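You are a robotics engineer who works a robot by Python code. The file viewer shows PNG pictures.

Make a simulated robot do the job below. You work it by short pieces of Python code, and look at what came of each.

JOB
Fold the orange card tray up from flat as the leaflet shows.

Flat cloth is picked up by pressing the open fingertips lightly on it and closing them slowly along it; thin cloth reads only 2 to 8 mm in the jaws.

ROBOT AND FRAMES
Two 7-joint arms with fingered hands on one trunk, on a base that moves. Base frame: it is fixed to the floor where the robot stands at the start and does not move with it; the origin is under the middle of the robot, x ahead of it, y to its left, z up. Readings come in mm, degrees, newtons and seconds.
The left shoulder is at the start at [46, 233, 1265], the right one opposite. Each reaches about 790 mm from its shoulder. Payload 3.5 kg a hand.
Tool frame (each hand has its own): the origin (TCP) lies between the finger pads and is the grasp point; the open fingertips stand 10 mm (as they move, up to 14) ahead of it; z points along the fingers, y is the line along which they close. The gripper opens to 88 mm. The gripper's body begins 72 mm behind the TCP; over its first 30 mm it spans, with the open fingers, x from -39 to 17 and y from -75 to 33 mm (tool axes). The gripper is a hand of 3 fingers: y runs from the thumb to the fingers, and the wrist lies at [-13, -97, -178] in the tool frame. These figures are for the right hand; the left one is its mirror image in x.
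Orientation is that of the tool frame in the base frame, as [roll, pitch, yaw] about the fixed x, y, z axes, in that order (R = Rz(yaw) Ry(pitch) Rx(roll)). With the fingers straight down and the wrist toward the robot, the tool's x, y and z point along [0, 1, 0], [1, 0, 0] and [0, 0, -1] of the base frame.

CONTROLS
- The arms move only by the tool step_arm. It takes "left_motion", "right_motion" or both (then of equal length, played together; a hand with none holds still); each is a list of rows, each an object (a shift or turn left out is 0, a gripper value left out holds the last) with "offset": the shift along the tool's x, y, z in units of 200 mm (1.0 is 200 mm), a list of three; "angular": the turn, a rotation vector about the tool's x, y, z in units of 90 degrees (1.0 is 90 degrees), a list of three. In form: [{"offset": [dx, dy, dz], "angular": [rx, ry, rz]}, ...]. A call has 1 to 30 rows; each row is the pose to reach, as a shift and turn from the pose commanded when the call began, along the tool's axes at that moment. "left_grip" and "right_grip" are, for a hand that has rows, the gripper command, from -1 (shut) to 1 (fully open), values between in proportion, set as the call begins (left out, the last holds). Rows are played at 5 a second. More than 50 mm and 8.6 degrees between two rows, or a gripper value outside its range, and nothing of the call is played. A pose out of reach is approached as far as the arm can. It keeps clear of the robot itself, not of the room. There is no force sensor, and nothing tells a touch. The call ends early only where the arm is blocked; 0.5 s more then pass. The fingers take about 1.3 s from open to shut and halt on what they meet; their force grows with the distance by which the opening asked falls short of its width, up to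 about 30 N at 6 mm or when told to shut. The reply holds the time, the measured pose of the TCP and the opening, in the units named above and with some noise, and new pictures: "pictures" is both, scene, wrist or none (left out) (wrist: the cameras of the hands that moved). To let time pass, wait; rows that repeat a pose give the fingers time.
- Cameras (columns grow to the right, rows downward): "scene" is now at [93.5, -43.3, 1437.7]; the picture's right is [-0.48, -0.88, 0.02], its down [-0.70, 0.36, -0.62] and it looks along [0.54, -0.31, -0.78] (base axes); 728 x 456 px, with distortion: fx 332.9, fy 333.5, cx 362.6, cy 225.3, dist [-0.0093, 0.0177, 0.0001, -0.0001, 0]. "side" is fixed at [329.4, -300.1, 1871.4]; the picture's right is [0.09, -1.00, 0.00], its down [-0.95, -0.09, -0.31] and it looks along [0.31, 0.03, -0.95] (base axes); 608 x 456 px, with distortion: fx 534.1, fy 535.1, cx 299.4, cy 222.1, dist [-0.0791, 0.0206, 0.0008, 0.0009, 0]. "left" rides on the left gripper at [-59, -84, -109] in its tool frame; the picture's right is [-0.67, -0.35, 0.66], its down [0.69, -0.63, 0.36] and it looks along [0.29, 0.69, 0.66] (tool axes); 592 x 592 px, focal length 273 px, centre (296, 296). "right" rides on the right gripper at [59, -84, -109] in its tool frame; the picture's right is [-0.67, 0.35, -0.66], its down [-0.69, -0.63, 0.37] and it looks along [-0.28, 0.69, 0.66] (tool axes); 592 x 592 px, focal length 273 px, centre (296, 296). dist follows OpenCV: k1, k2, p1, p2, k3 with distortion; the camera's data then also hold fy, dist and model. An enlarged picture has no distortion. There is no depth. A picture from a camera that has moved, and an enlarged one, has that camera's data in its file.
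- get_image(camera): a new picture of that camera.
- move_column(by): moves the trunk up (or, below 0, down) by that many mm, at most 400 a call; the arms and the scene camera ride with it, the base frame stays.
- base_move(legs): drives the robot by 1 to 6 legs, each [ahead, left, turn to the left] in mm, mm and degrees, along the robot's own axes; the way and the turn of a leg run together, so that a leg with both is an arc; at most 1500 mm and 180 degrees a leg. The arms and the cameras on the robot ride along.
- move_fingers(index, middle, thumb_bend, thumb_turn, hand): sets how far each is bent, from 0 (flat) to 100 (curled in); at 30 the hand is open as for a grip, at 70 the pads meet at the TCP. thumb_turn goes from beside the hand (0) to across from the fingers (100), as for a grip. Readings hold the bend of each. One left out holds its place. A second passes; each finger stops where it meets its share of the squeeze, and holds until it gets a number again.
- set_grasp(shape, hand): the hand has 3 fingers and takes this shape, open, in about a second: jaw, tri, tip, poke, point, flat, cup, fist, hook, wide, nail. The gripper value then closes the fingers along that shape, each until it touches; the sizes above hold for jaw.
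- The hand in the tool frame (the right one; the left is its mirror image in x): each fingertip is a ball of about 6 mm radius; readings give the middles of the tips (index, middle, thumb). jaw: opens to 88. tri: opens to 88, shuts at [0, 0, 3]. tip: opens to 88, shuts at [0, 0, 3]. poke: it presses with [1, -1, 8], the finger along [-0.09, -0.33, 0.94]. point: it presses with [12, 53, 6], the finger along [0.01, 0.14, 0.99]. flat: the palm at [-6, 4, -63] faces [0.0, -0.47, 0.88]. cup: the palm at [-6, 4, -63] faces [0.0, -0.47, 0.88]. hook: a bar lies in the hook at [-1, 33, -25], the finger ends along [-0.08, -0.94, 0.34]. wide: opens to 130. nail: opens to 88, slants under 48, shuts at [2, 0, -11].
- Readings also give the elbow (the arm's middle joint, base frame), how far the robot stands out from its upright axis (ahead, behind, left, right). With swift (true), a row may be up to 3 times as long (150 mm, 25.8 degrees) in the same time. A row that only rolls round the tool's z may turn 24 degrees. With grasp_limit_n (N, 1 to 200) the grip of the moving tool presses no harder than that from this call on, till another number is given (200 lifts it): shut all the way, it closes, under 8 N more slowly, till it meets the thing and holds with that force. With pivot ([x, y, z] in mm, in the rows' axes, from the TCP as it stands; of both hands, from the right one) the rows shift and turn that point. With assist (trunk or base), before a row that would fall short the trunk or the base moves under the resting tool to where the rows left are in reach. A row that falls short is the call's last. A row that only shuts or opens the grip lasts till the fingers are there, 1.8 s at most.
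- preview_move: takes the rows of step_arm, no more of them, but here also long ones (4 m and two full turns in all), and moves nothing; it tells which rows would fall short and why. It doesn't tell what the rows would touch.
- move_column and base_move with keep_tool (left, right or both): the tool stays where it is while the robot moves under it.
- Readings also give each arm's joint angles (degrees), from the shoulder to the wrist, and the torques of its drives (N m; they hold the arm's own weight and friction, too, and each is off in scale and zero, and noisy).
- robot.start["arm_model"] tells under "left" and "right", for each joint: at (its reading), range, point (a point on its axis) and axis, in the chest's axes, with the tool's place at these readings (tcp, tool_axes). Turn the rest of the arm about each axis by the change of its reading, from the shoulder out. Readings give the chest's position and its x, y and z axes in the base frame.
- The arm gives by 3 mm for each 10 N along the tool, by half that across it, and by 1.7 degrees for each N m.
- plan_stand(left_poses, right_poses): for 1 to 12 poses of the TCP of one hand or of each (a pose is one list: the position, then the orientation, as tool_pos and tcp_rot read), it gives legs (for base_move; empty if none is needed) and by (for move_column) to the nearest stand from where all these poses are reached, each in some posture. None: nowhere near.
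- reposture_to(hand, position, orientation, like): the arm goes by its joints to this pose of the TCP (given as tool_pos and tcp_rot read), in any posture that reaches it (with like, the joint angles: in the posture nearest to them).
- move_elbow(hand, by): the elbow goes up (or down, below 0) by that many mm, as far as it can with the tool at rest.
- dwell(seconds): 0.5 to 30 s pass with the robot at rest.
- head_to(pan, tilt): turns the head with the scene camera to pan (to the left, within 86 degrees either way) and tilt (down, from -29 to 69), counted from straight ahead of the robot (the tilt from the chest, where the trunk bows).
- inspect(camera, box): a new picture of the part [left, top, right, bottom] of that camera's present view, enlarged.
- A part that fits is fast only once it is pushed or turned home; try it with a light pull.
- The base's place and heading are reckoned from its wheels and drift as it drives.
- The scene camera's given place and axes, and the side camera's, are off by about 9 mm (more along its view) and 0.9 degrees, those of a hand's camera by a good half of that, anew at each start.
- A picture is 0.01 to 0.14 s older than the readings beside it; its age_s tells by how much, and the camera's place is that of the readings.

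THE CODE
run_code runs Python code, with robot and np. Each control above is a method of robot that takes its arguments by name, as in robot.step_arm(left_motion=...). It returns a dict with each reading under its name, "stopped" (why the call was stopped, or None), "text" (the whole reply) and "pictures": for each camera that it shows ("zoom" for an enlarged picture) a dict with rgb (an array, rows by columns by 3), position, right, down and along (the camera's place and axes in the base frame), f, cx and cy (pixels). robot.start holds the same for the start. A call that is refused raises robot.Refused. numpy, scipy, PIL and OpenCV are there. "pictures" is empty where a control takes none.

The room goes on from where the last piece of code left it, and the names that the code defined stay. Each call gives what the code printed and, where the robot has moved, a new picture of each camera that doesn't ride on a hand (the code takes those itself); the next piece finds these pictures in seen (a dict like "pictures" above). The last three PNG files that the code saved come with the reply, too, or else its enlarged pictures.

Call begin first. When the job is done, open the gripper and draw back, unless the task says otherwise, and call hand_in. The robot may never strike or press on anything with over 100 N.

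Request:
begin()

```text
The code runs in /workdir/runs/start0.
time_s: 0.0
left_tool_pos: [467.0, -25.9, 1143.7]
left_tcp_rot: [179.9, 0.0, 90.0]
left_opening: 87.6
left_shape: jaw
left_bend: [30.0, 30.0, 30.0, 97.0]
left_fingertips: [[-4.9, 48.3, 2.0], [9.3, 50.1, 2.6], [0.4, -50.3, 1.3]]
left_joint angles: [103.0, 34.9, -77.5, 103.6, 99.1, -103.9, 124.8]
left_joint torques: [11.25, 5.87, 3.87, -2.49, -0.6, 0.05, 0.12]
left_elbow: [336.7, 275.9, 1340.5]
right_tool_pos: [335.9, -335.6, 1054.6]
right_tcp_rot: [-179.9, -0.1, 90.0]
right_opening: 87.2
right_shape: jaw
right_bend: [30.0, 30.0, 30.0, 97.0]
right_fingertips: [[4.2, 48.9, 1.7], [-8.9, 50.2, 4.0], [0.2, -50.4, 0.6]]
right_joint angles: [3.6, 123.4, -18.2, 144.0, 61.5, -42.1, 92.8]
right_joint torques: [4.91, 9.13, 2.64, -1.39, -0.25, -0.02, 0.03]
right_elbow: [56.5, -495.2, 1403.3]
trunk travel left (down, up): [-319.0, 135.0]
robot x, y, heading: [3.6, 2.6, -0.0]
stands out: [531.0, 230.0, 324.0, 576.0]
chest position: [-13.0, -2.2, 1244.7]
chest axes: [[0.9986, 0.0001, -0.0521], [0.0, 1.0, 0.0013], [0.0521, -0.0013, 0.9986]]
head pan, tilt: [-28.7, 49.0]
at 0 s; pictures: scene, side
```

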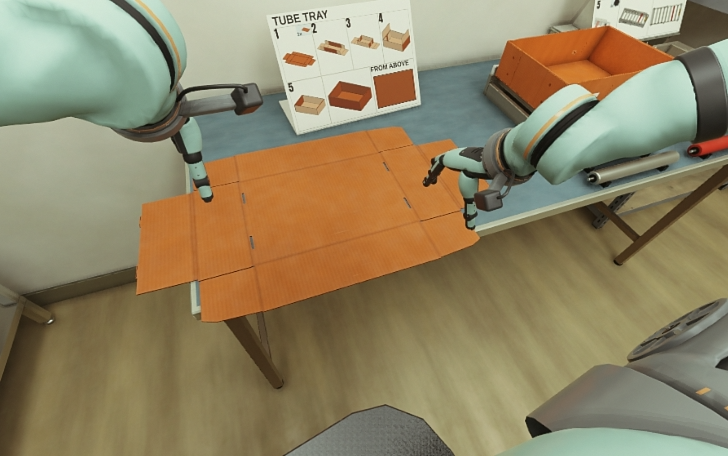

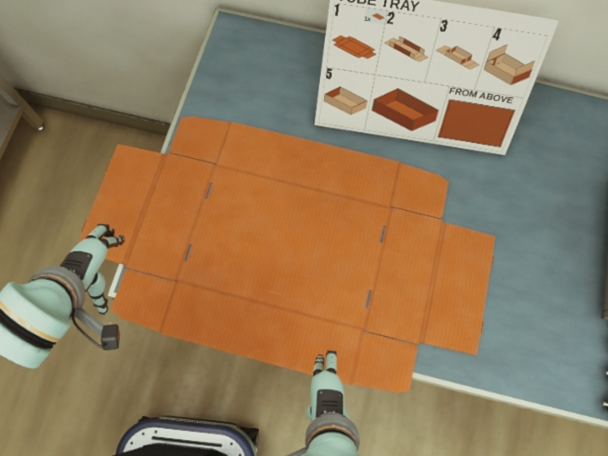

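```python
from PIL import Image
import cv2, os
print(robot.start.keys())
print(robot.start['arm_model'])
def save(p,name):
    Image.fromarray(p['rgb']).save(name)
r=robot.inspect(camera='side',box=[310,0,440,98]); save(r['pictures']['zoom'],'a.png')
print({k:(v if k!='rgb' else v.shape) for k,v in r['pictures']['zoom'].items()})
r=robot.inspect(camera='side',box=[420,0,570,112]); save(r['pictures']['zoom'],'b.png')
r=robot.inspect(camera='scene',box=[255,0,435,135]); save(r['pictures']['zoom'],'c.png')
```

```text
dict_keys(['stopped', 'text', 'time_s', 'left_tool_pos', 'left_tcp_rot', 'left_opening', 'left_shape', 'left_bend', 'left_fingertips', 'left_joint angles', 'left_joint torques', 'left_elbow', 'right_tool_pos', 'right_tcp_rot', 'right_opening', 'right_shape', 'right_bend', 'right_fingertips', 'right_joint angles', 'right_joint torques', 'right_elbow', 'trunk travel left (down, up)', 'robot x, y, heading', 'stands out', 'chest position', 'chest axes', 'head pan, tilt', 'pictures', 'arm_model'])
{'left': {'at': [103.04, 34.95, -77.5, 103.63, 99.12, -103.85, 124.77], 'range': [[-66.0, 170.0], [-23.0, 147.0], [-147.0, 147.0], [2.0, 144.0], [-164.0, 164.0], [-164.0, 164.0], [-172.0, 172.0]], 'point': [[37.5, 174.7, 0.9], [56.9, 234.9, 24.2], [140.7, 255.5, 51.0], [343.1, 275.6, 113.4], [372.2, 184.2, 114.6], [375.3, -9.6, 99.6], [410.7, -9.7, 57.5]], 'axis': [[0.0005, -0.9557, -0.2943], [-0.2275, -0.2866, 0.9306], [-0.9272, -0.2282, -0.297], [0.2865, 0.0784, -0.9549], [-0.0159, 0.9969, 0.0771], [-0.8663, 0.4937, -0.0757], [-0.6434, 0.0014, 0.7655]], 'slides': [False, False, False, False, False, False, False], 'tcp': [481.5, -22.6, -72.8], 'tool_axes': [[0.0, 1.0, -0.0018], [0.9986, 0.0001, 0.0532], [0.0532, -0.0018, -0.9986]]}, 'right': {'at': [3.56, 123.45, -18.23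, 144.04, 61.55, -42.07, 92.79], 'range': [[-66.0, 170.0], [-23.0, 147.0], [-147.0, 147.0], [2.0, 144.0], [-164.0, 164.0], [-164.0, 164.0], [-172.0, 172.0]], 'point': [[37.5, -171.4, 1.3], [38.7, -238.7, 1.5], [37.1, -314.1, 51.3], [61.1, -494.3, 161.8], [136.7, -458.7, 114.7], [250.0, -345.2, 4.8], [285.4, -345.2, -37.3]], 'axis': [[-0.0006, -0.9549, 0.2968], [-0.998, -0.0183, -0.0612], [-0.0185, -0.8338, 0.5517], [0.2541, 0.5298, 0.8092], [0.5827, 0.5839, -0.5653], [0.984, 0.0422, 0.1732], [0.6432, -0.0015, -0.7657]], 'slides': [False, False, False, False, False, False, False], 'tcp': [356.1, -332.8, -167.7], 'tool_axes': [[0.0002, 1.0, -0.0018], [0.9986, -0.0001, 0.0528], [0.0528, -0.0018, -0.9986]]}}
{'position': array([ 329.4, -300.1, 1871.4]), 'right': array([ 0.0895, -0.996 ,  0.    ]), 'down': array([-0.9467, -0.085 , -0.3108]), 'along': array([ 0.3095,  0.0278, -0.9505]), 'f': 2390.6, 'cx': -40.3, 'cy': 1011.3, 'age_s': 0.113, 'rgb': (454, 608, 3)}
at 0 s; pictures: a.png, b.png, c.png
```

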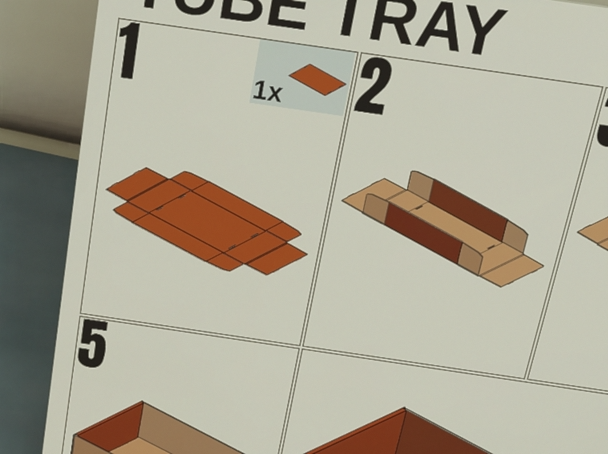

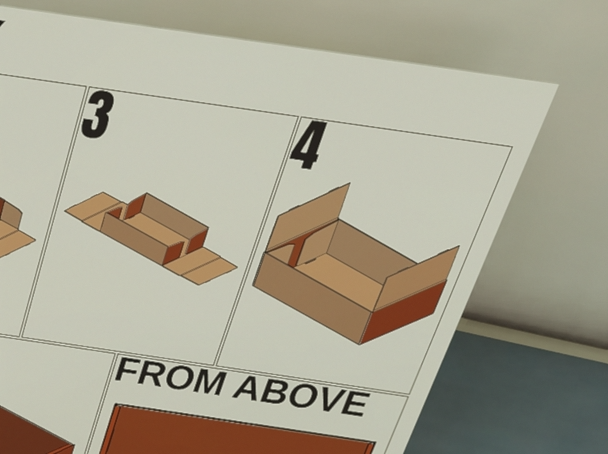

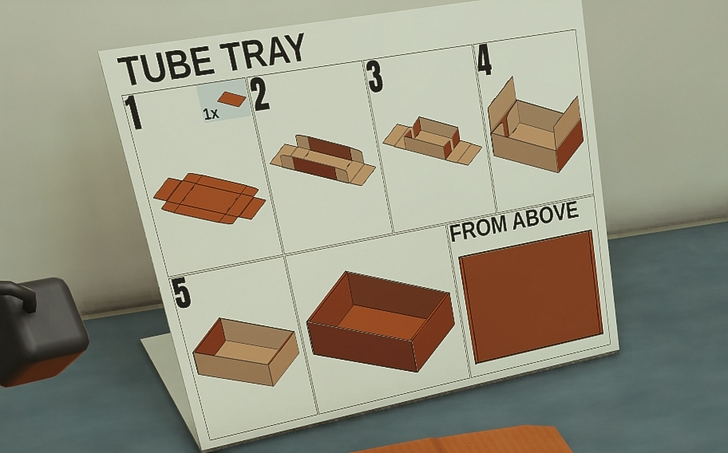

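```python
r=robot.inspect(camera='side',box=[70,100,290,345]); save(r['pictures']['zoom'],'a.png'); Z1=r['pictures']['zoom']
r=robot.inspect(camera='side',box=[300,150,520,400]); save(r['pictures']['zoom'],'b.png'); Z2=r['pictures']['zoom']
r=robot.inspect(camera='scene',box=[470,0,728,160]); save(r['pictures']['zoom'],'c.png')
```

```text
at 0 s; pictures: a.png, b.png, c.png
```

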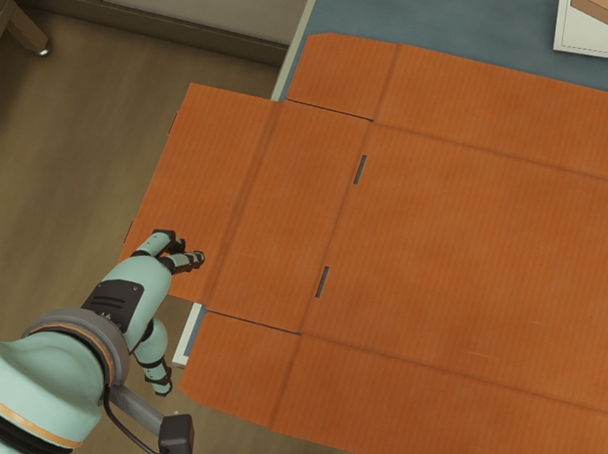

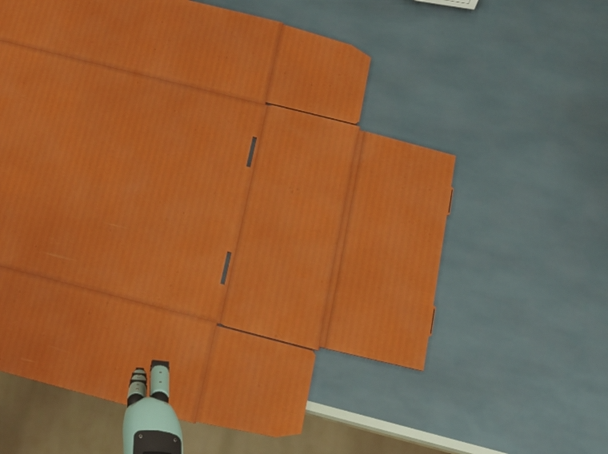

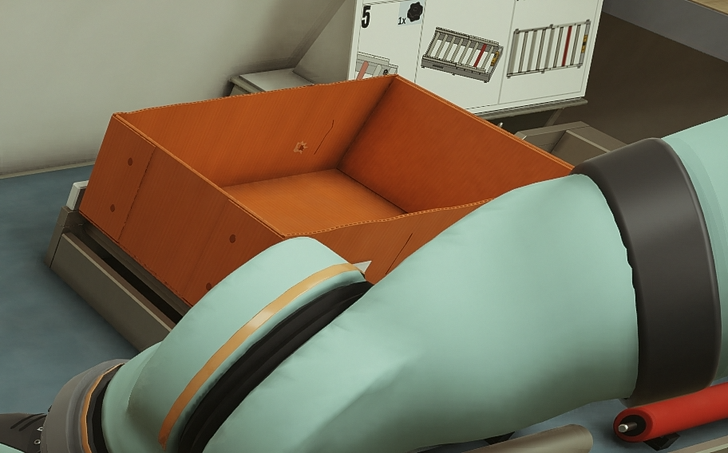

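```python
r=robot.inspect(camera='side',box=[315,70,445,150]); save(r['pictures']['zoom'],'a.png')
r=robot.get_image(camera='left'); save(r['pictures']['left'],'b.png'); L0=r['pictures']['left']
r=robot.get_image(camera='right'); save(r['pictures']['right'],'c.png'); R0=r['pictures']['right']
print({k:(v if k!='rgb' else v.shape) for k,v in R0.items()})
print({k:(v if k!='rgb' else v.shape) for k,v in robot.start['pictures']['side'].items()})
```

```text
{'position': array([ 254.2, -278.1, 1164.8]), 'right': array([ 0.3495, -0.6713,  0.6537]), 'down': array([-0.6302, -0.6846, -0.3661]), 'along': array([ 0.6933, -0.284 , -0.6623]), 'f': 272.6, 'cx': 296.0, 'cy': 296.0, 'age_s': 0.022, 'rgb': (592, 592, 3)}
{'position': array([ 329.4, -300.1, 1871.4]), 'right': array([ 0.0895, -0.996 ,  0.    ]), 'down': array([-0.9467, -0.085 , -0.3108]), 'along': array([ 0.3095,  0.0278, -0.9505]), 'f': 534.1, 'cx': 299.4, 'cy': 222.1, 'fy': 535.1, 'dist': array([-0.0791,  0.0206,  0.0008,  0.0009,  0.    ]), 'model': 'radial', 'age_s': 0.113, 'rgb': (456, 608, 3)}
at 0 s; pictures: a.png, b.png, c.png
```

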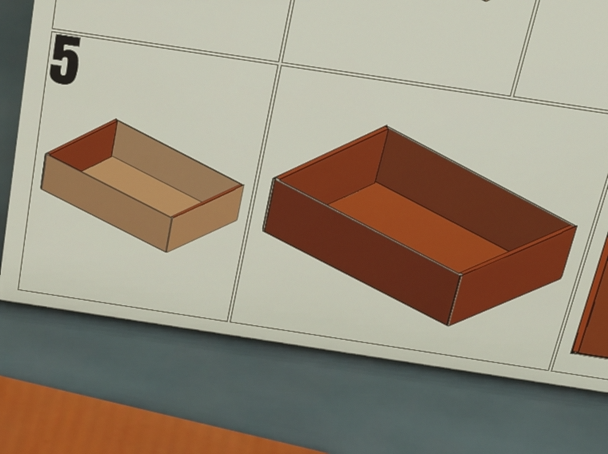

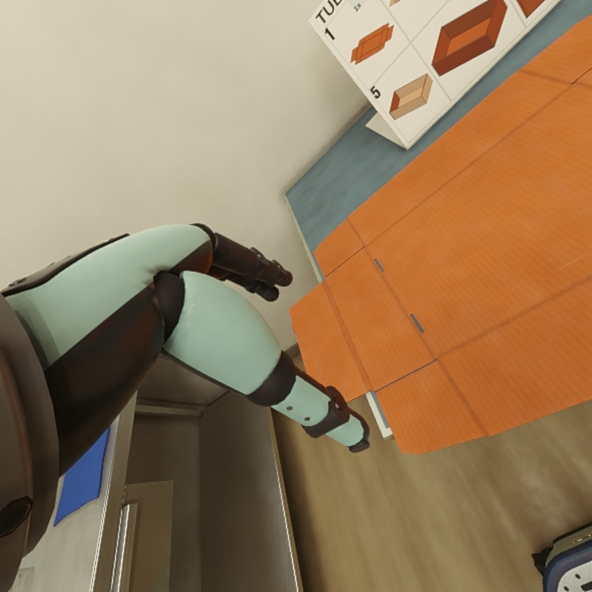

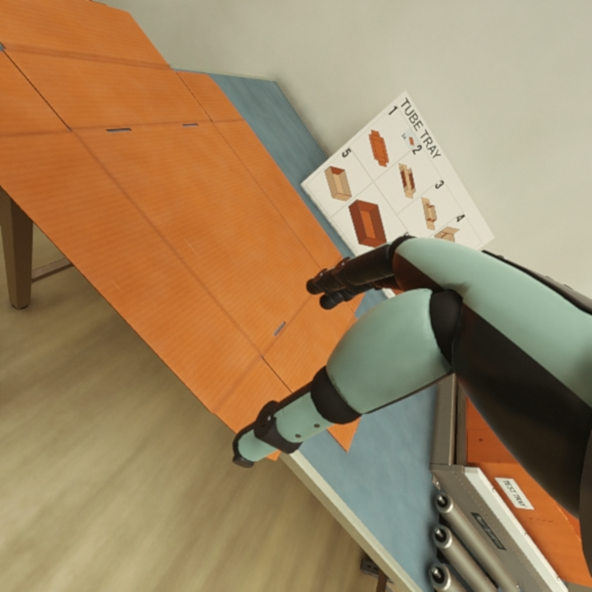

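```python
from scipy.spatial.transform import Rotation as Rot
np.set_printoptions(precision=1,suppress=True,linewidth=150)
def Kof(p): return np.array([[p['f'],0,p['cx']],[0,p.get('fy',p['f']),p['cy']],[0,0,1.]])
def ray(p,uv):
    d=p.get('dist',None)
    if d is not None:
        xy=cv2.undistortPoints(np.array([[uv]],float),Kof(p),np.array(d,float))[0,0]
    else:
        xy=[(uv[0]-p['cx'])/p['f'],(uv[1]-p['cy'])/p.get('fy',p['f'])]
    v=xy[0]*np.array(p['right'])+xy[1]*np.array(p['down'])+np.array(p['along'])
    return np.array(p['position'],float),v/np.linalg.norm(v)
def onz(p,uv,z):
    o,v=ray(p,uv); return o+v*(z-o[2])/v[2]
def tri(*obs):
    A=np.zeros((3,3));b=np.zeros(3);rs=[]
    for p,uv in obs:
        o,v=ray(p,uv);M=np.eye(3)-np.outer(v,v);A+=M;b+=M@o;rs.append((o,M))
    x=np.linalg.solve(A,b)
    return x,np.array([np.linalg.norm(M@(x-o)) for o,M in rs])
def proj(p,X):
    X=np.atleast_2d(np.array(X,float))-np.array(p['position'])
    c=np.stack([X@np.array(p['right']),X@np.array(p['down']),X@np.array(p['along'])],1)
    d=p.get('dist',None)
    uv,_=cv2.projectPoints(c.reshape(-1,1,3),np.zeros(3),np.zeros(3),Kof(p),np.array(d,float) if d is not None else np.zeros(5))
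    return uv.reshape(-1,2)
S0=robot.start['pictures']['scene']; D0=robot.start['pictures']['side']
print(tri((Z1,(360,169)),(S0,(243,198)),(L0,(379,265)),(R0,(190,125))))
print(tri((Z1,(322,282)),(S0,(252,242)),(L0,(417,323)),(R0,(119,130))))
print(tri((Z2,(226,268)),(S0,(407,202)),(R0,(280,328))))
print(tri((Z2,(252,152)),(S0,(386,166))))
print(tri((Z1,(301,334)),(S0,(254,265)),(L0,(437,360)),(R0,(71,129))))
print(tri((Z2,(218,324)),(S0,(420,221)),(R0,(261,356))))
print(tri((L0,(379,265)),(R0,(190,125))),tri((L0,(417,323)),(R0,(119,130))))
```

```text
(array([724.3, -75.4, 826.3]), array([3. , 8.4, 8.7, 2.2]))
(array([587.5, -53.1, 824.7]), array([3.6, 6.7, 8.5, 1.7]))
(array([ 521.9, -420.3,  831.6]), array([1.9, 1.5, 3.1]))
(array([ 658.1, -441.4,  830.7]), array([0.2, 0.2]))
(array([526.7, -38.5, 825. ]), array([2.5, 6.3, 7.6, 2. ]))
(array([ 460.2, -415.9,  828.6]), array([3. , 2.3, 3.6]))
(array([719.4, -82.1, 832.1]), array([2.9, 2.9])) (array([584.2, -60.1, 832.2]), array([2.6, 2.6]))
at 0 s; pictures: none, as the robot has not moved
```

```python
z=830
pts={'floor FL':(Z1,(373,121)),'floor NL':(Z1,(301,334)),'floor FR':(Z2,(267,103)),'floor NR':(Z2,(218,324)),
'far wall top L':(Z1,(401,44)),'far wall top R':(Z2,(282,23)),'near wall top L':(Z1,(271,431)),'near wall top R':(Z2,(197,422)),
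'earFL slit end':(Z1,(287,99)),'earFL out':(Z1,(308,37)),'earFL out2':(Z1,(330,33)),'earNL slit end':(Z1,(205,310)),'earNL out':(Z1,(180,388)),
'Lflap F':(Z1,(191,83)),'L crease F1':(Z1,(281,101)),'L crease F2':(Z1,(273,100)),
'earFR slit end':(Z2,(359,124)),'earFR out':(Z2,(371,57)),'earFR out2':(Z2,(353,44)),'earNR slit':(Z2,(316,350)),'earNR out':(Z2,(301,432)),
'Rflap F':(Z2,(456,155)),'Rflap N':(Z2,(424,370)),'R tab1a':(Z2,(453,187)),'R tab1b':(Z2,(450,215)),'R tab2a':(Z2,(436,307)),'R tab2b':(Z2,(432,337)),
'slotRF a':(Z2,(254,137)),'slotRF b':(Z2,(249,166)),'slotRN a':(Z2,(229,252)),'slotRN b':(Z2,(223,283)),
'table NL':(Z1,(173,364)),'table FL':(D0,(217,7)),'table N':(Z2,(306,412)),'table N2':(D0,(607,422)),'leaflet L':(D0,(314,125)),'leaflet R':(D0,(505,155))}
W={k:onz(p,uv,z) for k,(p,uv) in pts.items()}
C=(W['floor FL']+W['floor NL']+W['floor FR']+W['floor NR'])/4
ev=(W['floor FL']+W['floor NL']-W['floor FR']-W['floor NR']);ev/=np.linalg.norm(ev)
eu=np.cross(ev,[0,0,1])
print(C,eu*100,ev*100,np.degrees(np.arctan2(eu[1],eu[0])))
for k,v in W.items(): print(k,v,np.array([(v-C)@eu,(v-C)@ev]))
r=robot.inspect(camera='side',box=[350,270,500,380]); save(r['pictures']['zoom'],'a.png')
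r=robot.inspect(camera='scene',box=[120,190,300,340]); save(r['pictures']['zoom'],'b.png')
r=robot.inspect(camera='right',box=[0,0,200,200]); save(r['pictures']['zoom'],'c.png')
```

```text
[ 621.7 -247.   830. ] [ 98.6 -16.5   0. ] [16.5 98.6  0. ] -9.47891896502426
floor FL [781.6 -80.6 830. ] [130.4 190.4]
floor NL [524.4 -37.6 830. ] [-130.4  190.5]
floor FR [ 719.1 -456.5  830. ] [ 130.6 -190.7]
floor NR [ 461.5 -413.1  830. ] [-130.6 -190.3]
far wall top L [ 884.5 -100.2  830. ] [235.1 188.1]
far wall top R [ 822.  -470.7  830. ] [ 234.4 -187.7]
near wall top L [419.  -22.8 830. ] [-236.9  187.7]
near wall top R [ 358.8 -396.5  830. ] [-234.7 -190.8]
earFL slit end [800.6  24.  830. ] [131.8 296.7]
earFL out [883.8  12.4 830. ] [215.9 299. ]
earFL out2 [891.6 -13.1 830. ] [227.7 275.1]
earNL slit end [541.4  71.4 830. ] [-131.6  300.8]
earNL out [454.9  81.7 830. ] [-218.6  296.7]
Lflap F [811.  140.4 830. ] [122.9 413.3]
L crease F1 [797.4  30.6 830. ] [127.6 302.7]
L crease F2 [797.8  40.1 830. ] [126.5 312.2]
earFR slit end [ 702.9 -562.8  830. ] [ 132.1 -298.2]
earFR out [ 787.6 -576.4  830. ] [ 217.9 -297.6]
earFR out2 [ 802.3 -555.1  830. ] [ 228.9 -274.2]
earNR slit [ 443.5 -518.7  830. ] [-130.9 -297.4]
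earNR out [ 358.5 -504.9  830. ] [-217.1 -297.7]
Rflap F [ 675.4 -673.   830. ] [ 123.2 -411.4]
Rflap N [ 433.  -633.2  830. ] [-122.5 -412. ]
R tab1a [ 637.3 -668.7  830. ] [  84.9 -413.4]
R tab1b [ 604.6 -664.6  830. ] [  51.9 -414.7]
R tab2a [ 500.8 -647.1  830. ] [ -53.3 -414.6]
R tab2b [ 468.3 -642.3  830. ] [ -86.1 -415.1]
slotRF a [ 676.4 -443.2  830. ] [  86.3 -184.6]
slotRF b [ 641.3 -438.9  830. ] [  51.  -186.1]
slotRN a [ 540.8 -421.1  830. ] [ -51.  -185.1]
slotRN b [ 506.1 -416.3  830. ] [ -86.1 -186. ]
table NL [479.7  94.3 830. ] [-196.3  313.2]
table FL [1191.9  -23.5  830. ] [525.6 314.3]
table N [ 379.  -509.6  830. ] [-196.1 -299. ]
table N2 [ 326.9 -881.5  830. ] [-186.2 -674.5]
leaflet L [ 893.6 -281.5  830. ] [273.9  10.7]
leaflet R [ 860.6 -699.5  830. ] [ 310.2 -407. ]
at 0 s; pictures: a.png, b.png, c.png
```

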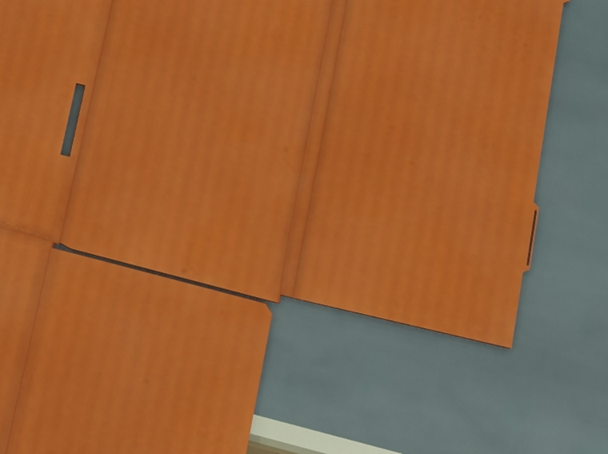

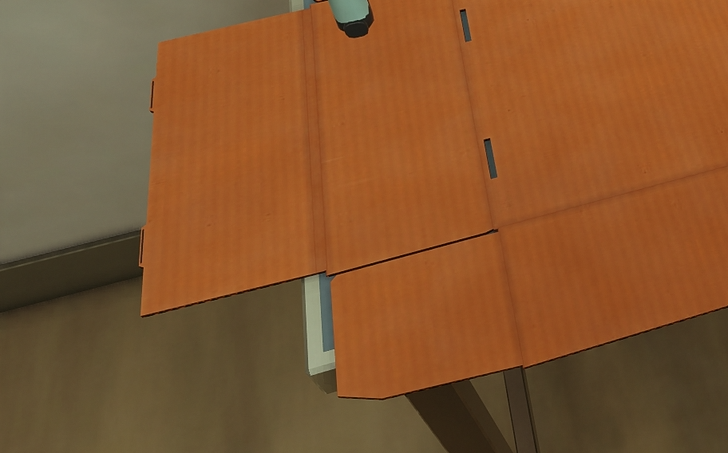

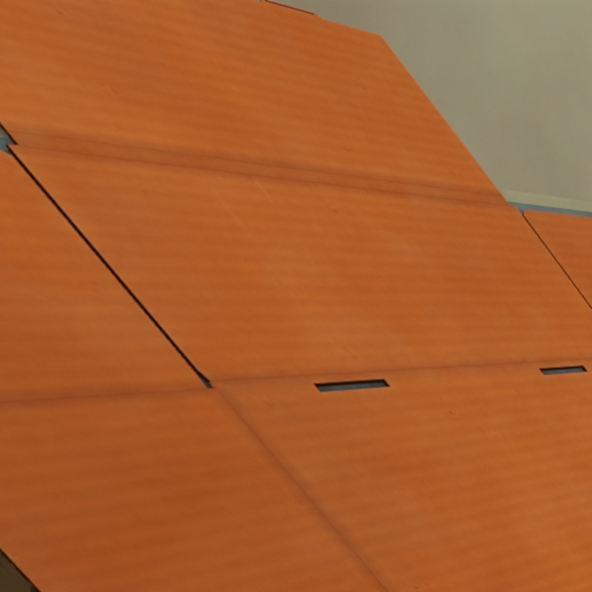

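```python
r=robot.head_to(pan=0,tilt=69); save(r['pictures']['scene'],'a.png'); A=r['pictures']['scene']
r=robot.head_to(pan=50,tilt=55); save(r['pictures']['scene'],'b.png'); B=r['pictures']['scene']
r=robot.head_to(pan=-60,tilt=55); save(r['pictures']['scene'],'c.png'); Cc=r['pictures']['scene']
print(r['text'])
```

```text
time_s: 5.2
left_tool_pos: [467.4, -26.0, 1143.8]
left_tcp_rot: [-180.0, -0.1, 90.0]
left_opening: 87.6
left_shape: jaw
left_bend: [30.0, 30.0, 30.0, 97.0]
left_fingertips: [[-4.9, 48.3, 2.0], [9.3, 50.1, 2.6], [0.4, -50.3, 1.3]]
left_joint angles: [103.1, 34.9, -77.5, 103.5, 99.2, -103.9, 124.6]
left_joint torques: [11.37, 5.49, 4.3, -2.23, -0.59, 0.08, 0.13]
left_elbow: [336.5, 271.8, 1339.3]
right_tool_pos: [335.5, -335.6, 1054.8]
right_tcp_rot: [-179.9, -0.2, 90.0]
right_opening: 87.2
right_shape: jaw
right_bend: [30.0, 30.0, 30.0, 97.0]
right_fingertips: [[4.2, 48.9, 1.7], [-8.9, 50.2, 4.0], [0.2, -50.4, 0.6]]
right_joint angles: [3.7, 123.7, -18.4, 144.1, 61.6, -41.8, 92.8]
right_joint torques: [5.15, 9.31, 2.63, -1.4, -0.26, 0.02, 0.05]
right_elbow: [55.0, -496.7, 1403.8]
trunk travel left (down, up): [-319.0, 135.0]
robot x, y, heading: [3.6, 2.6, -0.0]
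stands out: [531.0, 230.0, 324.0, 576.0]
chest position: [-13.0, -2.2, 1244.7]
chest axes: [[0.9986, 0.0001, -0.0521], [0.0, 1.0, 0.0013], [0.0521, -0.0013, 0.9986]]
head pan, tilt: [-60.0, 55.0]
at 5 s; pictures: scene, side, a.png, b.png, c.png
```

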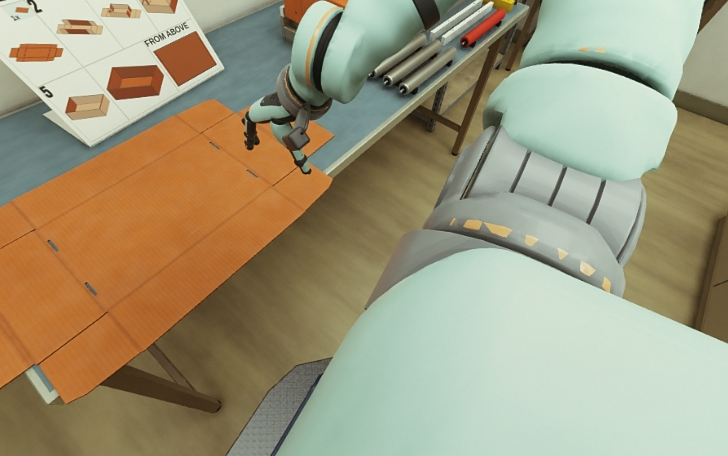

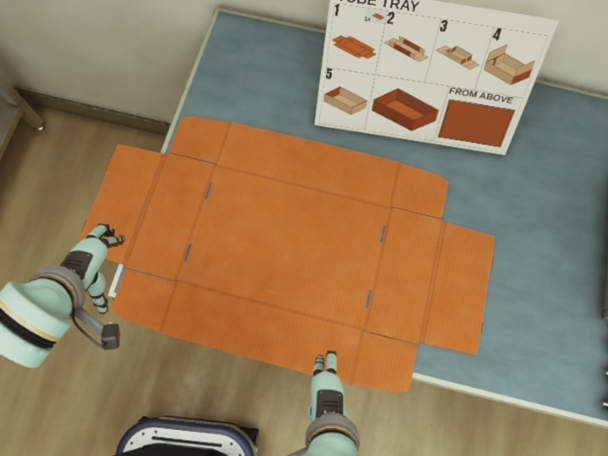

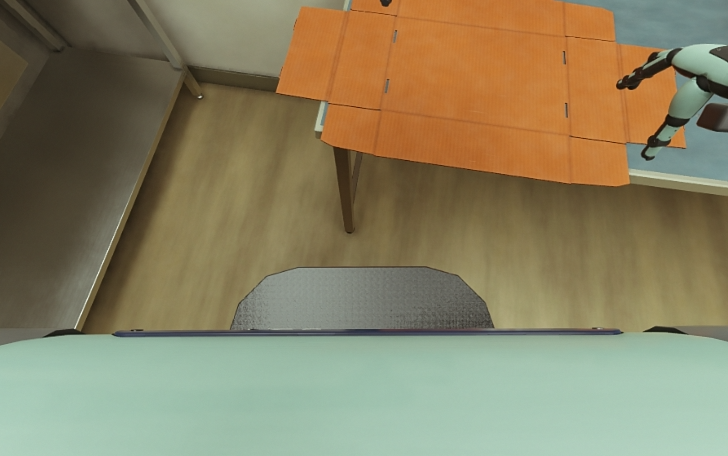

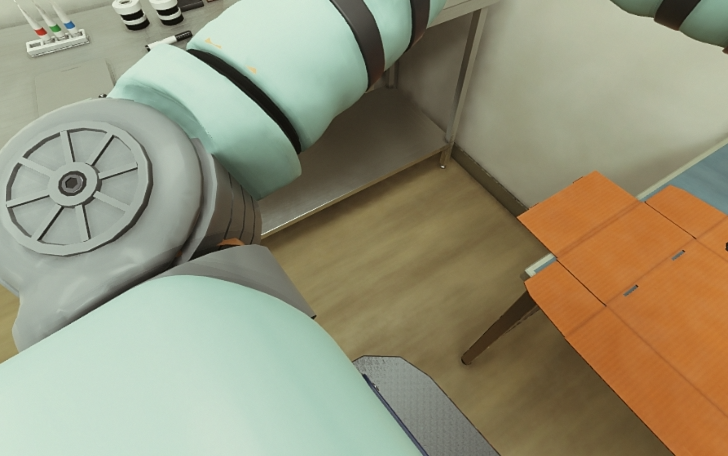

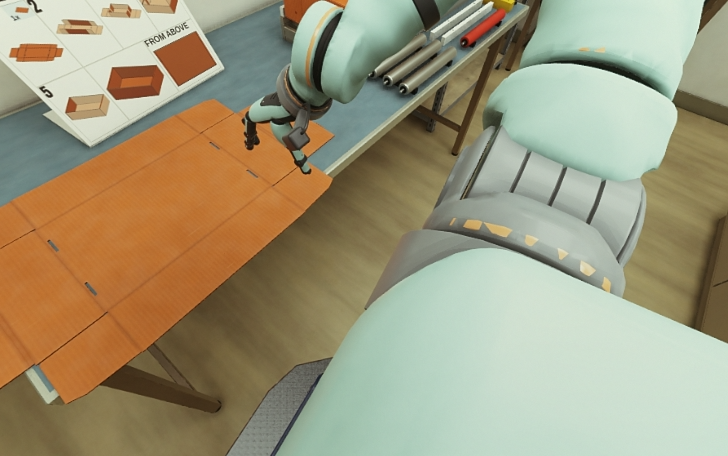

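```python
def loc(X): return np.array([(X-C)@eu,(X-C)@ev,X[2]])
leg=onz(A,(349,232),0); print('leg',leg,loc(leg))
leg2=onz(Cc,(455,153),0); print('leg R',leg2,loc(leg2))
print('shelf leg',onz(A,(199,97),0),onz(B,(443,167),0), 'shelf edge',onz(A,(78,330),200),onz(A,(186,68),200))
print('base',tri((A,(300,267)),(S0,(386,405))),tri((A,(426,267)),(Cc,(295,366))))
for h in (200,300,400): print(h,onz(A,(300,267),h),onz(A,(426,267),h),onz(A,(232,328),h),onz(A,(493,328),h))
print('robot',loc(np.array([0,0,0.])))
print('leaflet',[loc(tri((D0,a),(S0,b))[0]) for a,b in [((314,125),(297,134)),((505,155),(421,104)),((558,20),(408,-7))]])
AM=robot.start['arm_model']
def fk_chest(side,q,full=False):
    m=AM[side];T=np.eye(4);P=[];AX=[]
    for i in range(7):
        a=np.array(m['axis'][i]);a=a/np.linalg.norm(a);p=np.array(m['point'][i])
        P.append(T[:3,:3]@p+T[:3,3]);AX.append(T[:3,:3]@a)
        R=Rot.from_rotvec(a*np.radians(q[i]-m['at'][i])).as_matrix()
        J=np.eye(4);J[:3,:3]=R;J[:3,3]=p-R@p;T=T@J
    p=T[:3,:3]@np.array(m['tcp'])+T[:3,3];R=T[:3,:3]@np.array(m['tool_axes']).T
    return (p,R,np.array(P),np.array(AX)) if full else (p,R)
for s in ('left','right'):
    p,R,P,AX=fk_chest(s,r[s+'_joint angles'],True)
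    Rc=np.array(r['chest axes']).T
    print(s,Rc@p+r['chest position'],r[s+'_tool_pos'])
    print((P-p)@R); print(AX@R*100)
    print(np.linalg.norm(np.diff(P,axis=0),axis=1))
```

```text
leg [516.2  59.5   0. ] [-154.5  284.9    0. ]
leg R [  258.7 -1679.4     0. ] [ -122.1 -1472.7     0. ]
shelf leg [1243.   838.7    0. ] [1226.6  810.4   -0. ] shelf edge [101.2 986.1 200. ] [1237.3  802.9  200. ]
base (array([  69.7,  -25.9, 1522.4]), array([14.5, 14.5])) (array([ 211.1, -132.3,  731.7]), array([1.6, 1.6]))
200 [319.5 230.1 200. ] [ 318.6 -234.7  200. ] [104.9 455.1 200. ] [ 103.3 -455.1  200. ]
300 [299.5 211.  300. ] [ 298.7 -215.5  300. ] [102.6 417.5 300. ] [ 101.1 -417.7  300. ]
400 [279.5 191.9 400. ] [ 278.8 -196.3  400. ] [100.3 379.8 400. ] [  99.  -380.4  400. ]
robot [-653.9  141.2    0. ]
leaflet [array([272.6,  12.1, 833.9]), array([ 307.5, -404.7,  835.6]), array([ 445.4, -383.7, 1106.3])]
left [ 464.3  -24.7 1147.2] [467.4, -26.0, 1143.8]
[[ 196.9 -440.   -96.8]
 [ 257.1 -419.4 -119. ]
 [ 277.7 -334.3 -141.4]
 [ 297.8 -128.9 -193.1]
 [ 206.5  -99.6 -192.8]
 [  12.7  -96.9 -177.8]
 [  12.7  -63.8 -133.9]]
[[-95.6  -1.4  29.4]
 [-28.6 -17.8 -94.1]
 [-22.8 -94.2  24.8]
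 [  7.8  23.6  96.9]
 [ 99.7  -1.4  -7.7]
 [ 49.2 -87.    2.9]
 [  0.  -60.2 -79.9]]
[ 67.4  90.4 212.8  95.9 194.4  55. ]
right [ 333.4 -334.6 1058.5] [335.5, -335.6, 1054.8]
[[ 161.  -309.  -185. ]
 [  93.7 -307.7 -185.1]
 [  18.5 -306.8 -235.2]
 [-161.3 -277.3 -345. ]
 [-125.9 -204.2 -293.9]
 [ -12.7  -96.8 -177.8]
 [ -12.6  -63.7 -133.9]]
[[ -95.5    1.5  -29.6]
 [  -1.9 -100.     1.2]
 [ -83.2    0.9  -55.5]
 [  53.3   29.6  -79.3]
 [  58.2   55.2   59.7]
 [   4.2   99.2  -12.1]
 [   0.    60.2   79.9]]
[ 67.3  90.4 212.7  95.9 194.4  55. ]
at 5 s; pictures: none, as the robot has not moved
```

```python
TF=np.stack([eu,ev,[0,0,1.]],1); TO=np.array([C[0],C[1],0.])
def toB(p): return TO+TF@np.array(p,float)
def toT(p): return TF.T@(np.array(p,float)-TO)
R_nat=np.array([[0,1,0],[1,0,0],[0,0,-1.]]).T
def ori(yaw=0,pitch=0,roll=0):
    # table frame; pitch>0 tilts fingers forward; roll>0 tilts the fingers to the left
    return Rot.from_euler('z',yaw,degrees=True).as_matrix()@Rot.from_euler('x',roll,degrees=True).as_matrix()@Rot.from_euler('y',-pitch,degrees=True).as_matrix()@R_nat
ST={'r':r}; CMD={}
def meas(s,r=None):
    r=r or ST['r']
    return toT(r[s+'_tool_pos']), TF.T@Rot.from_euler('xyz',r[s+'_tcp_rot'],degrees=True).as_matrix()
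def sync(r=None,sides=('left','right')):
    if r is not None: ST['r']=r
    for s in sides: CMD[s]=meas(s)
sync()
def tips(s):
    p,R=meas(s); return np.array([p+R@np.array(t) for t in ST['r'][s+'_fingertips']])
def nsteps(a,b,mm,deg):
    d=np.linalg.norm(b[0]-a[0]); an=np.degrees(Rot.from_matrix(a[1].T@b[1]).magnitude())
    return max(1,int(np.ceil(max(d/mm,an/deg)-1e-6)))
def lerp(a,b,t):
    rv=Rot.from_matrix(a[1].T@b[1]).as_rotvec()
    return (a[0]+(b[0]-a[0])*t, a[1]@Rot.from_rotvec(rv*t).as_matrix())
def mkrows(c,poses):
    return [{'offset':[float(x) for x in c[1].T@(p-c[0])/200],'angular':[float(x) for x in Rot.from_matrix(c[1].T@R).as_rotvec()/(np.pi/2)]} for p,R in poses]
def norm_wp(s,wps):
    if wps is None: return None
    if isinstance(wps,tuple): wps=[wps]
    out=[];R=CMD[s][1]
    for w in wps:
        if w[1] is not None: R=w[1]
        out.append((np.array(w[0],float),R))
    return out
def dense(L,R,mm,deg):
    W={s:norm_wp(s,w) for s,w in (('left',L),('right',R)) if w is not None}
    n=max(len(w) for w in W.values())
    for s in W: W[s]=[CMD[s]]+W[s]+[W[s][-1]]*(n-len(W[s]))
    out={s:[] for s in W}
    for i in range(n):
        k=max(nsteps(W[s][i],W[s][i+1],mm,deg) for s in W)
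        for s in W: out[s]+=[lerp(W[s][i],W[s][i+1],(j+1)/k) for j in range(k)]
    return out
def status(sides=('left','right')):
    r=ST['r']
    for s in sides:
        p,R=meas(s);c=CMD[s]
        print(s,'pos',p,'err',p-c[0],'aerr %.1f'%np.degrees(Rot.from_matrix(c[1].T@R).magnitude()),'open',r[s+'_opening'],'bend',r[s+'_bend'],'q',np.round(r[s+'_joint angles']).astype(int),'elb',toT(r[s+'_elbow']))
def move(L=None,R=None,lg=None,rg=None,mm=30,deg=7,quiet=False,**kw):
    D=dense(L,R,mm,deg);n=len(next(iter(D.values())))
    for i in range(0,n,30):
        a=dict(kw)
        for s in D: a[s+'_motion']=mkrows(CMD[s],D[s][i:i+30])
        if lg is not None and 'left' in D: a['left_grip']=lg
        if rg is not None and 'right' in D: a['right_grip']=rg
        r=robot.step_arm(**a);ST['r']=r
        if r['stopped']:
            print('STOPPED',r['stopped']); print(r['text'][:600]); sync(sides=list(D)); status(list(D)); raise RuntimeError('stopped')
        for s in D: CMD[s]=D[s][i:i+30][-1]
    if not quiet: status(list(D))
    return r
def preview(L=None,R=None):
    a={s+'_motion':mkrows(CMD[s],norm_wp(s,w)) for s,w in (('left',L),('right',R)) if w is not None}
    r=robot.preview_move(**a); t=r['text']; print(t[:t.find('time_s')] if t.find('time_s')>0 else t[:900]); return r
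Rb=TF.T@R_nat
preview(L=(toT([380,220,1080]),Rb),R=(toT([380,-220,1080]),Rb))
```

```text
every row is in reach
left fingertips at the last pose, as now bent (base frame): [[427.0, 216.0, 1079.0], [428.0, 230.0, 1078.0], [328.0, 221.0, 1080.0]]
right fingertips at the last pose, as now bent (base frame): [[429.0, -214.0, 1080.0], [430.0, -228.0, 1079.0], [330.0, -219.0, 1081.0]]
at 5 s; pictures: scene, side
```

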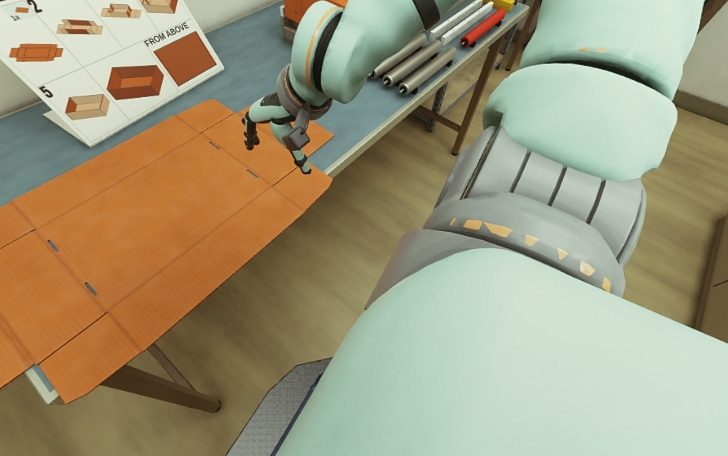

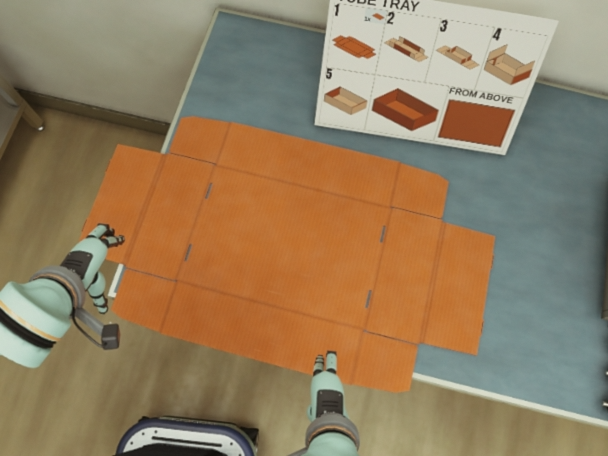

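```python
move(L=(toT([380,220,1100]),Rb),R=(toT([380,-220,1100]),Rb))
tgt=toB([-530,30,0]); print(tgt)
r=robot.base_move(legs=[[0,0,-9.5]]); print(r['robot x, y, heading'],r['stopped'])
x,y,h=r['robot x, y, heading']; d=Rot.from_euler('z',-h,degrees=True).apply([tgt[0]-x,tgt[1]-y,0])
r=robot.base_move(legs=[[float(d[0]),float(d[1]),float(-9.5-h)]]); print(r['robot x, y, heading'],r['stopped'])
r=robot.move_column(by=-80); sync(r)
r=robot.head_to(pan=0,tilt=50); sync(r); print(r['text']); print(toT(r['chest position'])); status()
```

```text
left pos [-317.3  422.1 1100.7] err [-2.   1.3  0.7] aerr 0.0 open 87.6 bend [30.0, 30.0, 30.0, 97.0] q [ 73  85 -62 144  89 -92 109] elb [-559.1  667.4 1299.2]
right pos [-243.6  -12.  1102.6] err [-0.8  1.2  2.6] aerr 0.4 open 87.3 bend [30.0, 30.0, 30.0, 97.0] q [-37 140  42 137  81 -56 108] elb [-437.2 -263.5 1436. ]
[ 103.8 -130.1    0. ]
[3.3, -0.1, -9.7] None
[99.8, -133.1, -9.9] None
time_s: 14.3
left_tool_pos: [519.5, 21.2, 1001.6]
left_tcp_rot: [-177.2, 0.2, 80.0]
left_opening: 87.7
left_shape: jaw
left_bend: [30.0, 30.0, 30.0, 97.0]
left_fingertips: [[-4.9, 48.3, 2.0], [9.3, 50.1, 2.6], [0.4, -50.3, 1.3]]
left_joint angles: [39.8, 60.0, -17.4, 144.0, 104.1, -135.1, 114.5]
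left_joint torques: [6.14, 7.47, 2.87, 0.28, -0.43, 0.15, 0.11]
left_elbow: [393.8, 299.7, 1050.8]
right_tool_pos: [438.2, -410.3, 1022.5]
right_tcp_rot: [-179.9, 0.2, 80.3]
right_opening: 87.3
right_shape: jaw
right_bend: [30.0, 30.0, 30.0, 97.0]
right_fingertips: [[4.2, 48.9, 1.7], [-8.9, 50.2, 4.0], [0.2, -50.4, 0.6]]
right_joint angles: [-15.5, 146.5, 24.2, 142.9, 76.6, -44.8, 114.1]
right_joint torques: [6.66, 3.42, 2.06, -3.44, -0.3, -0.09, 0.04]
right_elbow: [179.8, -552.1, 1390.5]
trunk travel left (down, up): [-239.0, 216.0]
robot x, y, heading: [99.6, -132.9, -9.9]
stands out: [452.0, 261.0, 548.0, 472.0]
chest position: [111.4, -131.9, 1163.5]
chest axes: [[0.9777, -0.1692, -0.1246], [0.1705, 0.9854, -0.0002], [0.1229, -0.0211, 0.9922]]
head pan, tilt: [0.0, 50.1]
[-522.3   29.5 1163.5]
left pos [-144.9  247.7 1001.6] err [0. 0. 0.] aerr 0.0 open 87.7 bend [30.0, 30.0, 30.0, 97.0] q [  40   60  -17  144  104 -135  114] elb [-314.8  501.7 1050.8]
right pos [-154.1 -191.3 1022.5] err [0. 0. 0.] aerr 0.0 open 87.3 bend [30.0, 30.0, 30.0, 97.0] q [-16 146  24 143  77 -45 114] elb [-385.6 -373.7 1390.5]
at 14 s; pictures: scene, side
```

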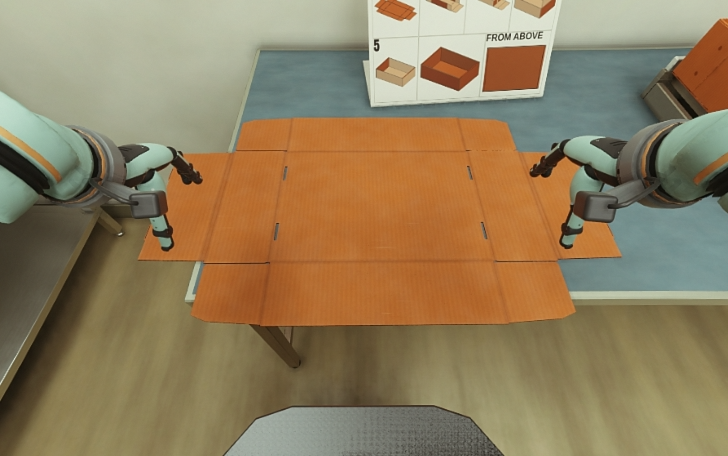

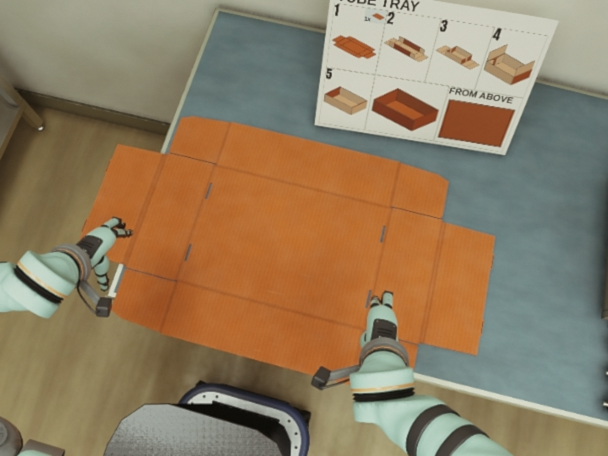

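```python
def crop(cam,X,half,name=None):
    p=robot.get_image(camera=cam)['pictures'][cam]
    u,v=proj(p,toB(X))[0];h,w=p['rgb'].shape[:2]
    hx=half*w/h
    u=min(max(u,hx),w-hx);v=min(max(v,half),h-half)
    z=robot.inspect(camera=cam,box=[int(u-hx),int(v-half),int(u+hx),int(v+half)])['pictures']['zoom']
    if name: save(z,name)
    return z
def tile(ims,name,cols=2,w=600):
    ims=[cv2.resize(i,(w,int(i.shape[0]*w/i.shape[1])),interpolation=cv2.INTER_AREA) for i in ims]
    H=max(i.shape[0] for i in ims)
    ims=[np.pad(i,((0,H-i.shape[0]),(0,0),(0,0))) for i in ims]
    while len(ims)%cols: ims.append(np.zeros_like(ims[0]))
    Image.fromarray(np.vstack([np.hstack(ims[i:i+cols]) for i in range(0,len(ims),cols)])).save(name)
tp=([-60,-20,1050],ori(75,0,-35))
preview(R=tp)
move(R=tp)
ims=[]
for sh in ('jaw','wide','flat','point','poke','hook'):
    r=robot.set_grasp(shape=sh,hand='right');ST['r']=r
    print(sh,r['right_bend'],r['right_fingertips'])
    p,R=meas('right')
    ims.append(crop('scene',p+R@[0,-10,-70],75)['rgb'])
tile(ims,'a.png',2,600)
r=robot.set_grasp(shape='jaw',hand='right');ST['r']=r
```

```text
right hand would fall short: row 1 (row 1: joint 1, 2 at its end (1 is at the shoulder); short by 68.0 mm and 28.0 degrees; another posture of the arm reaches the last pose; with assist the robot looks for a place from which the rows are in reach)
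right fingertips at the last pose, as now bent (base frame): [[577.0, -211.0, 1045.0], [588.0, -215.0, 1052.0], [539.0, -303.0, 1049.0]]
right pos [ -93.4  -79.8 1040.5] err [-33.4 -59.8  -9.5] aerr 27.2 open 87.3 bend [30.0, 30.0, 30.0, 97.0] q [-65 147  81 130  70 -60  64] elb [-292.8 -387.4 1290.6]
jaw [30.0, 30.0, 30.0, 97.0] [[4.2, 48.9, 1.7], [-8.9, 50.2, 4.0], [0.2, -50.4, 0.6]]
wide [13.0, 16.0, 0.0, 100.0] [[5.2, 70.4, -11.3], [-10.4, 70.1, -10.8], [-1.5, -71.2, -11.5]]
flat [1.0, 2.0, 32.0, 4.0] [[9.8, 79.3, -17.8], [-10.3, 86.8, -14.9], [45.2, 42.2, -39.8]]
point [28.0, 98.0, 98.0, 58.0] [[11.9, 54.0, -1.0], [-8.3, -5.8, -45.5], [15.7, 27.6, -23.2]]
poke [68.0, 90.0, 100.0, 93.0] [[1.7, 3.6, 4.5], [-7.3, -2.1, -35.0], [8.0, -0.3, -30.9]]
hook [58.0, 52.0, 77.0, 16.0] [[6.9, 28.9, -13.1], [-7.6, 32.0, -8.0], [40.1, 42.1, -35.3]]
at 24 s; pictures: scene, side, a.png
```

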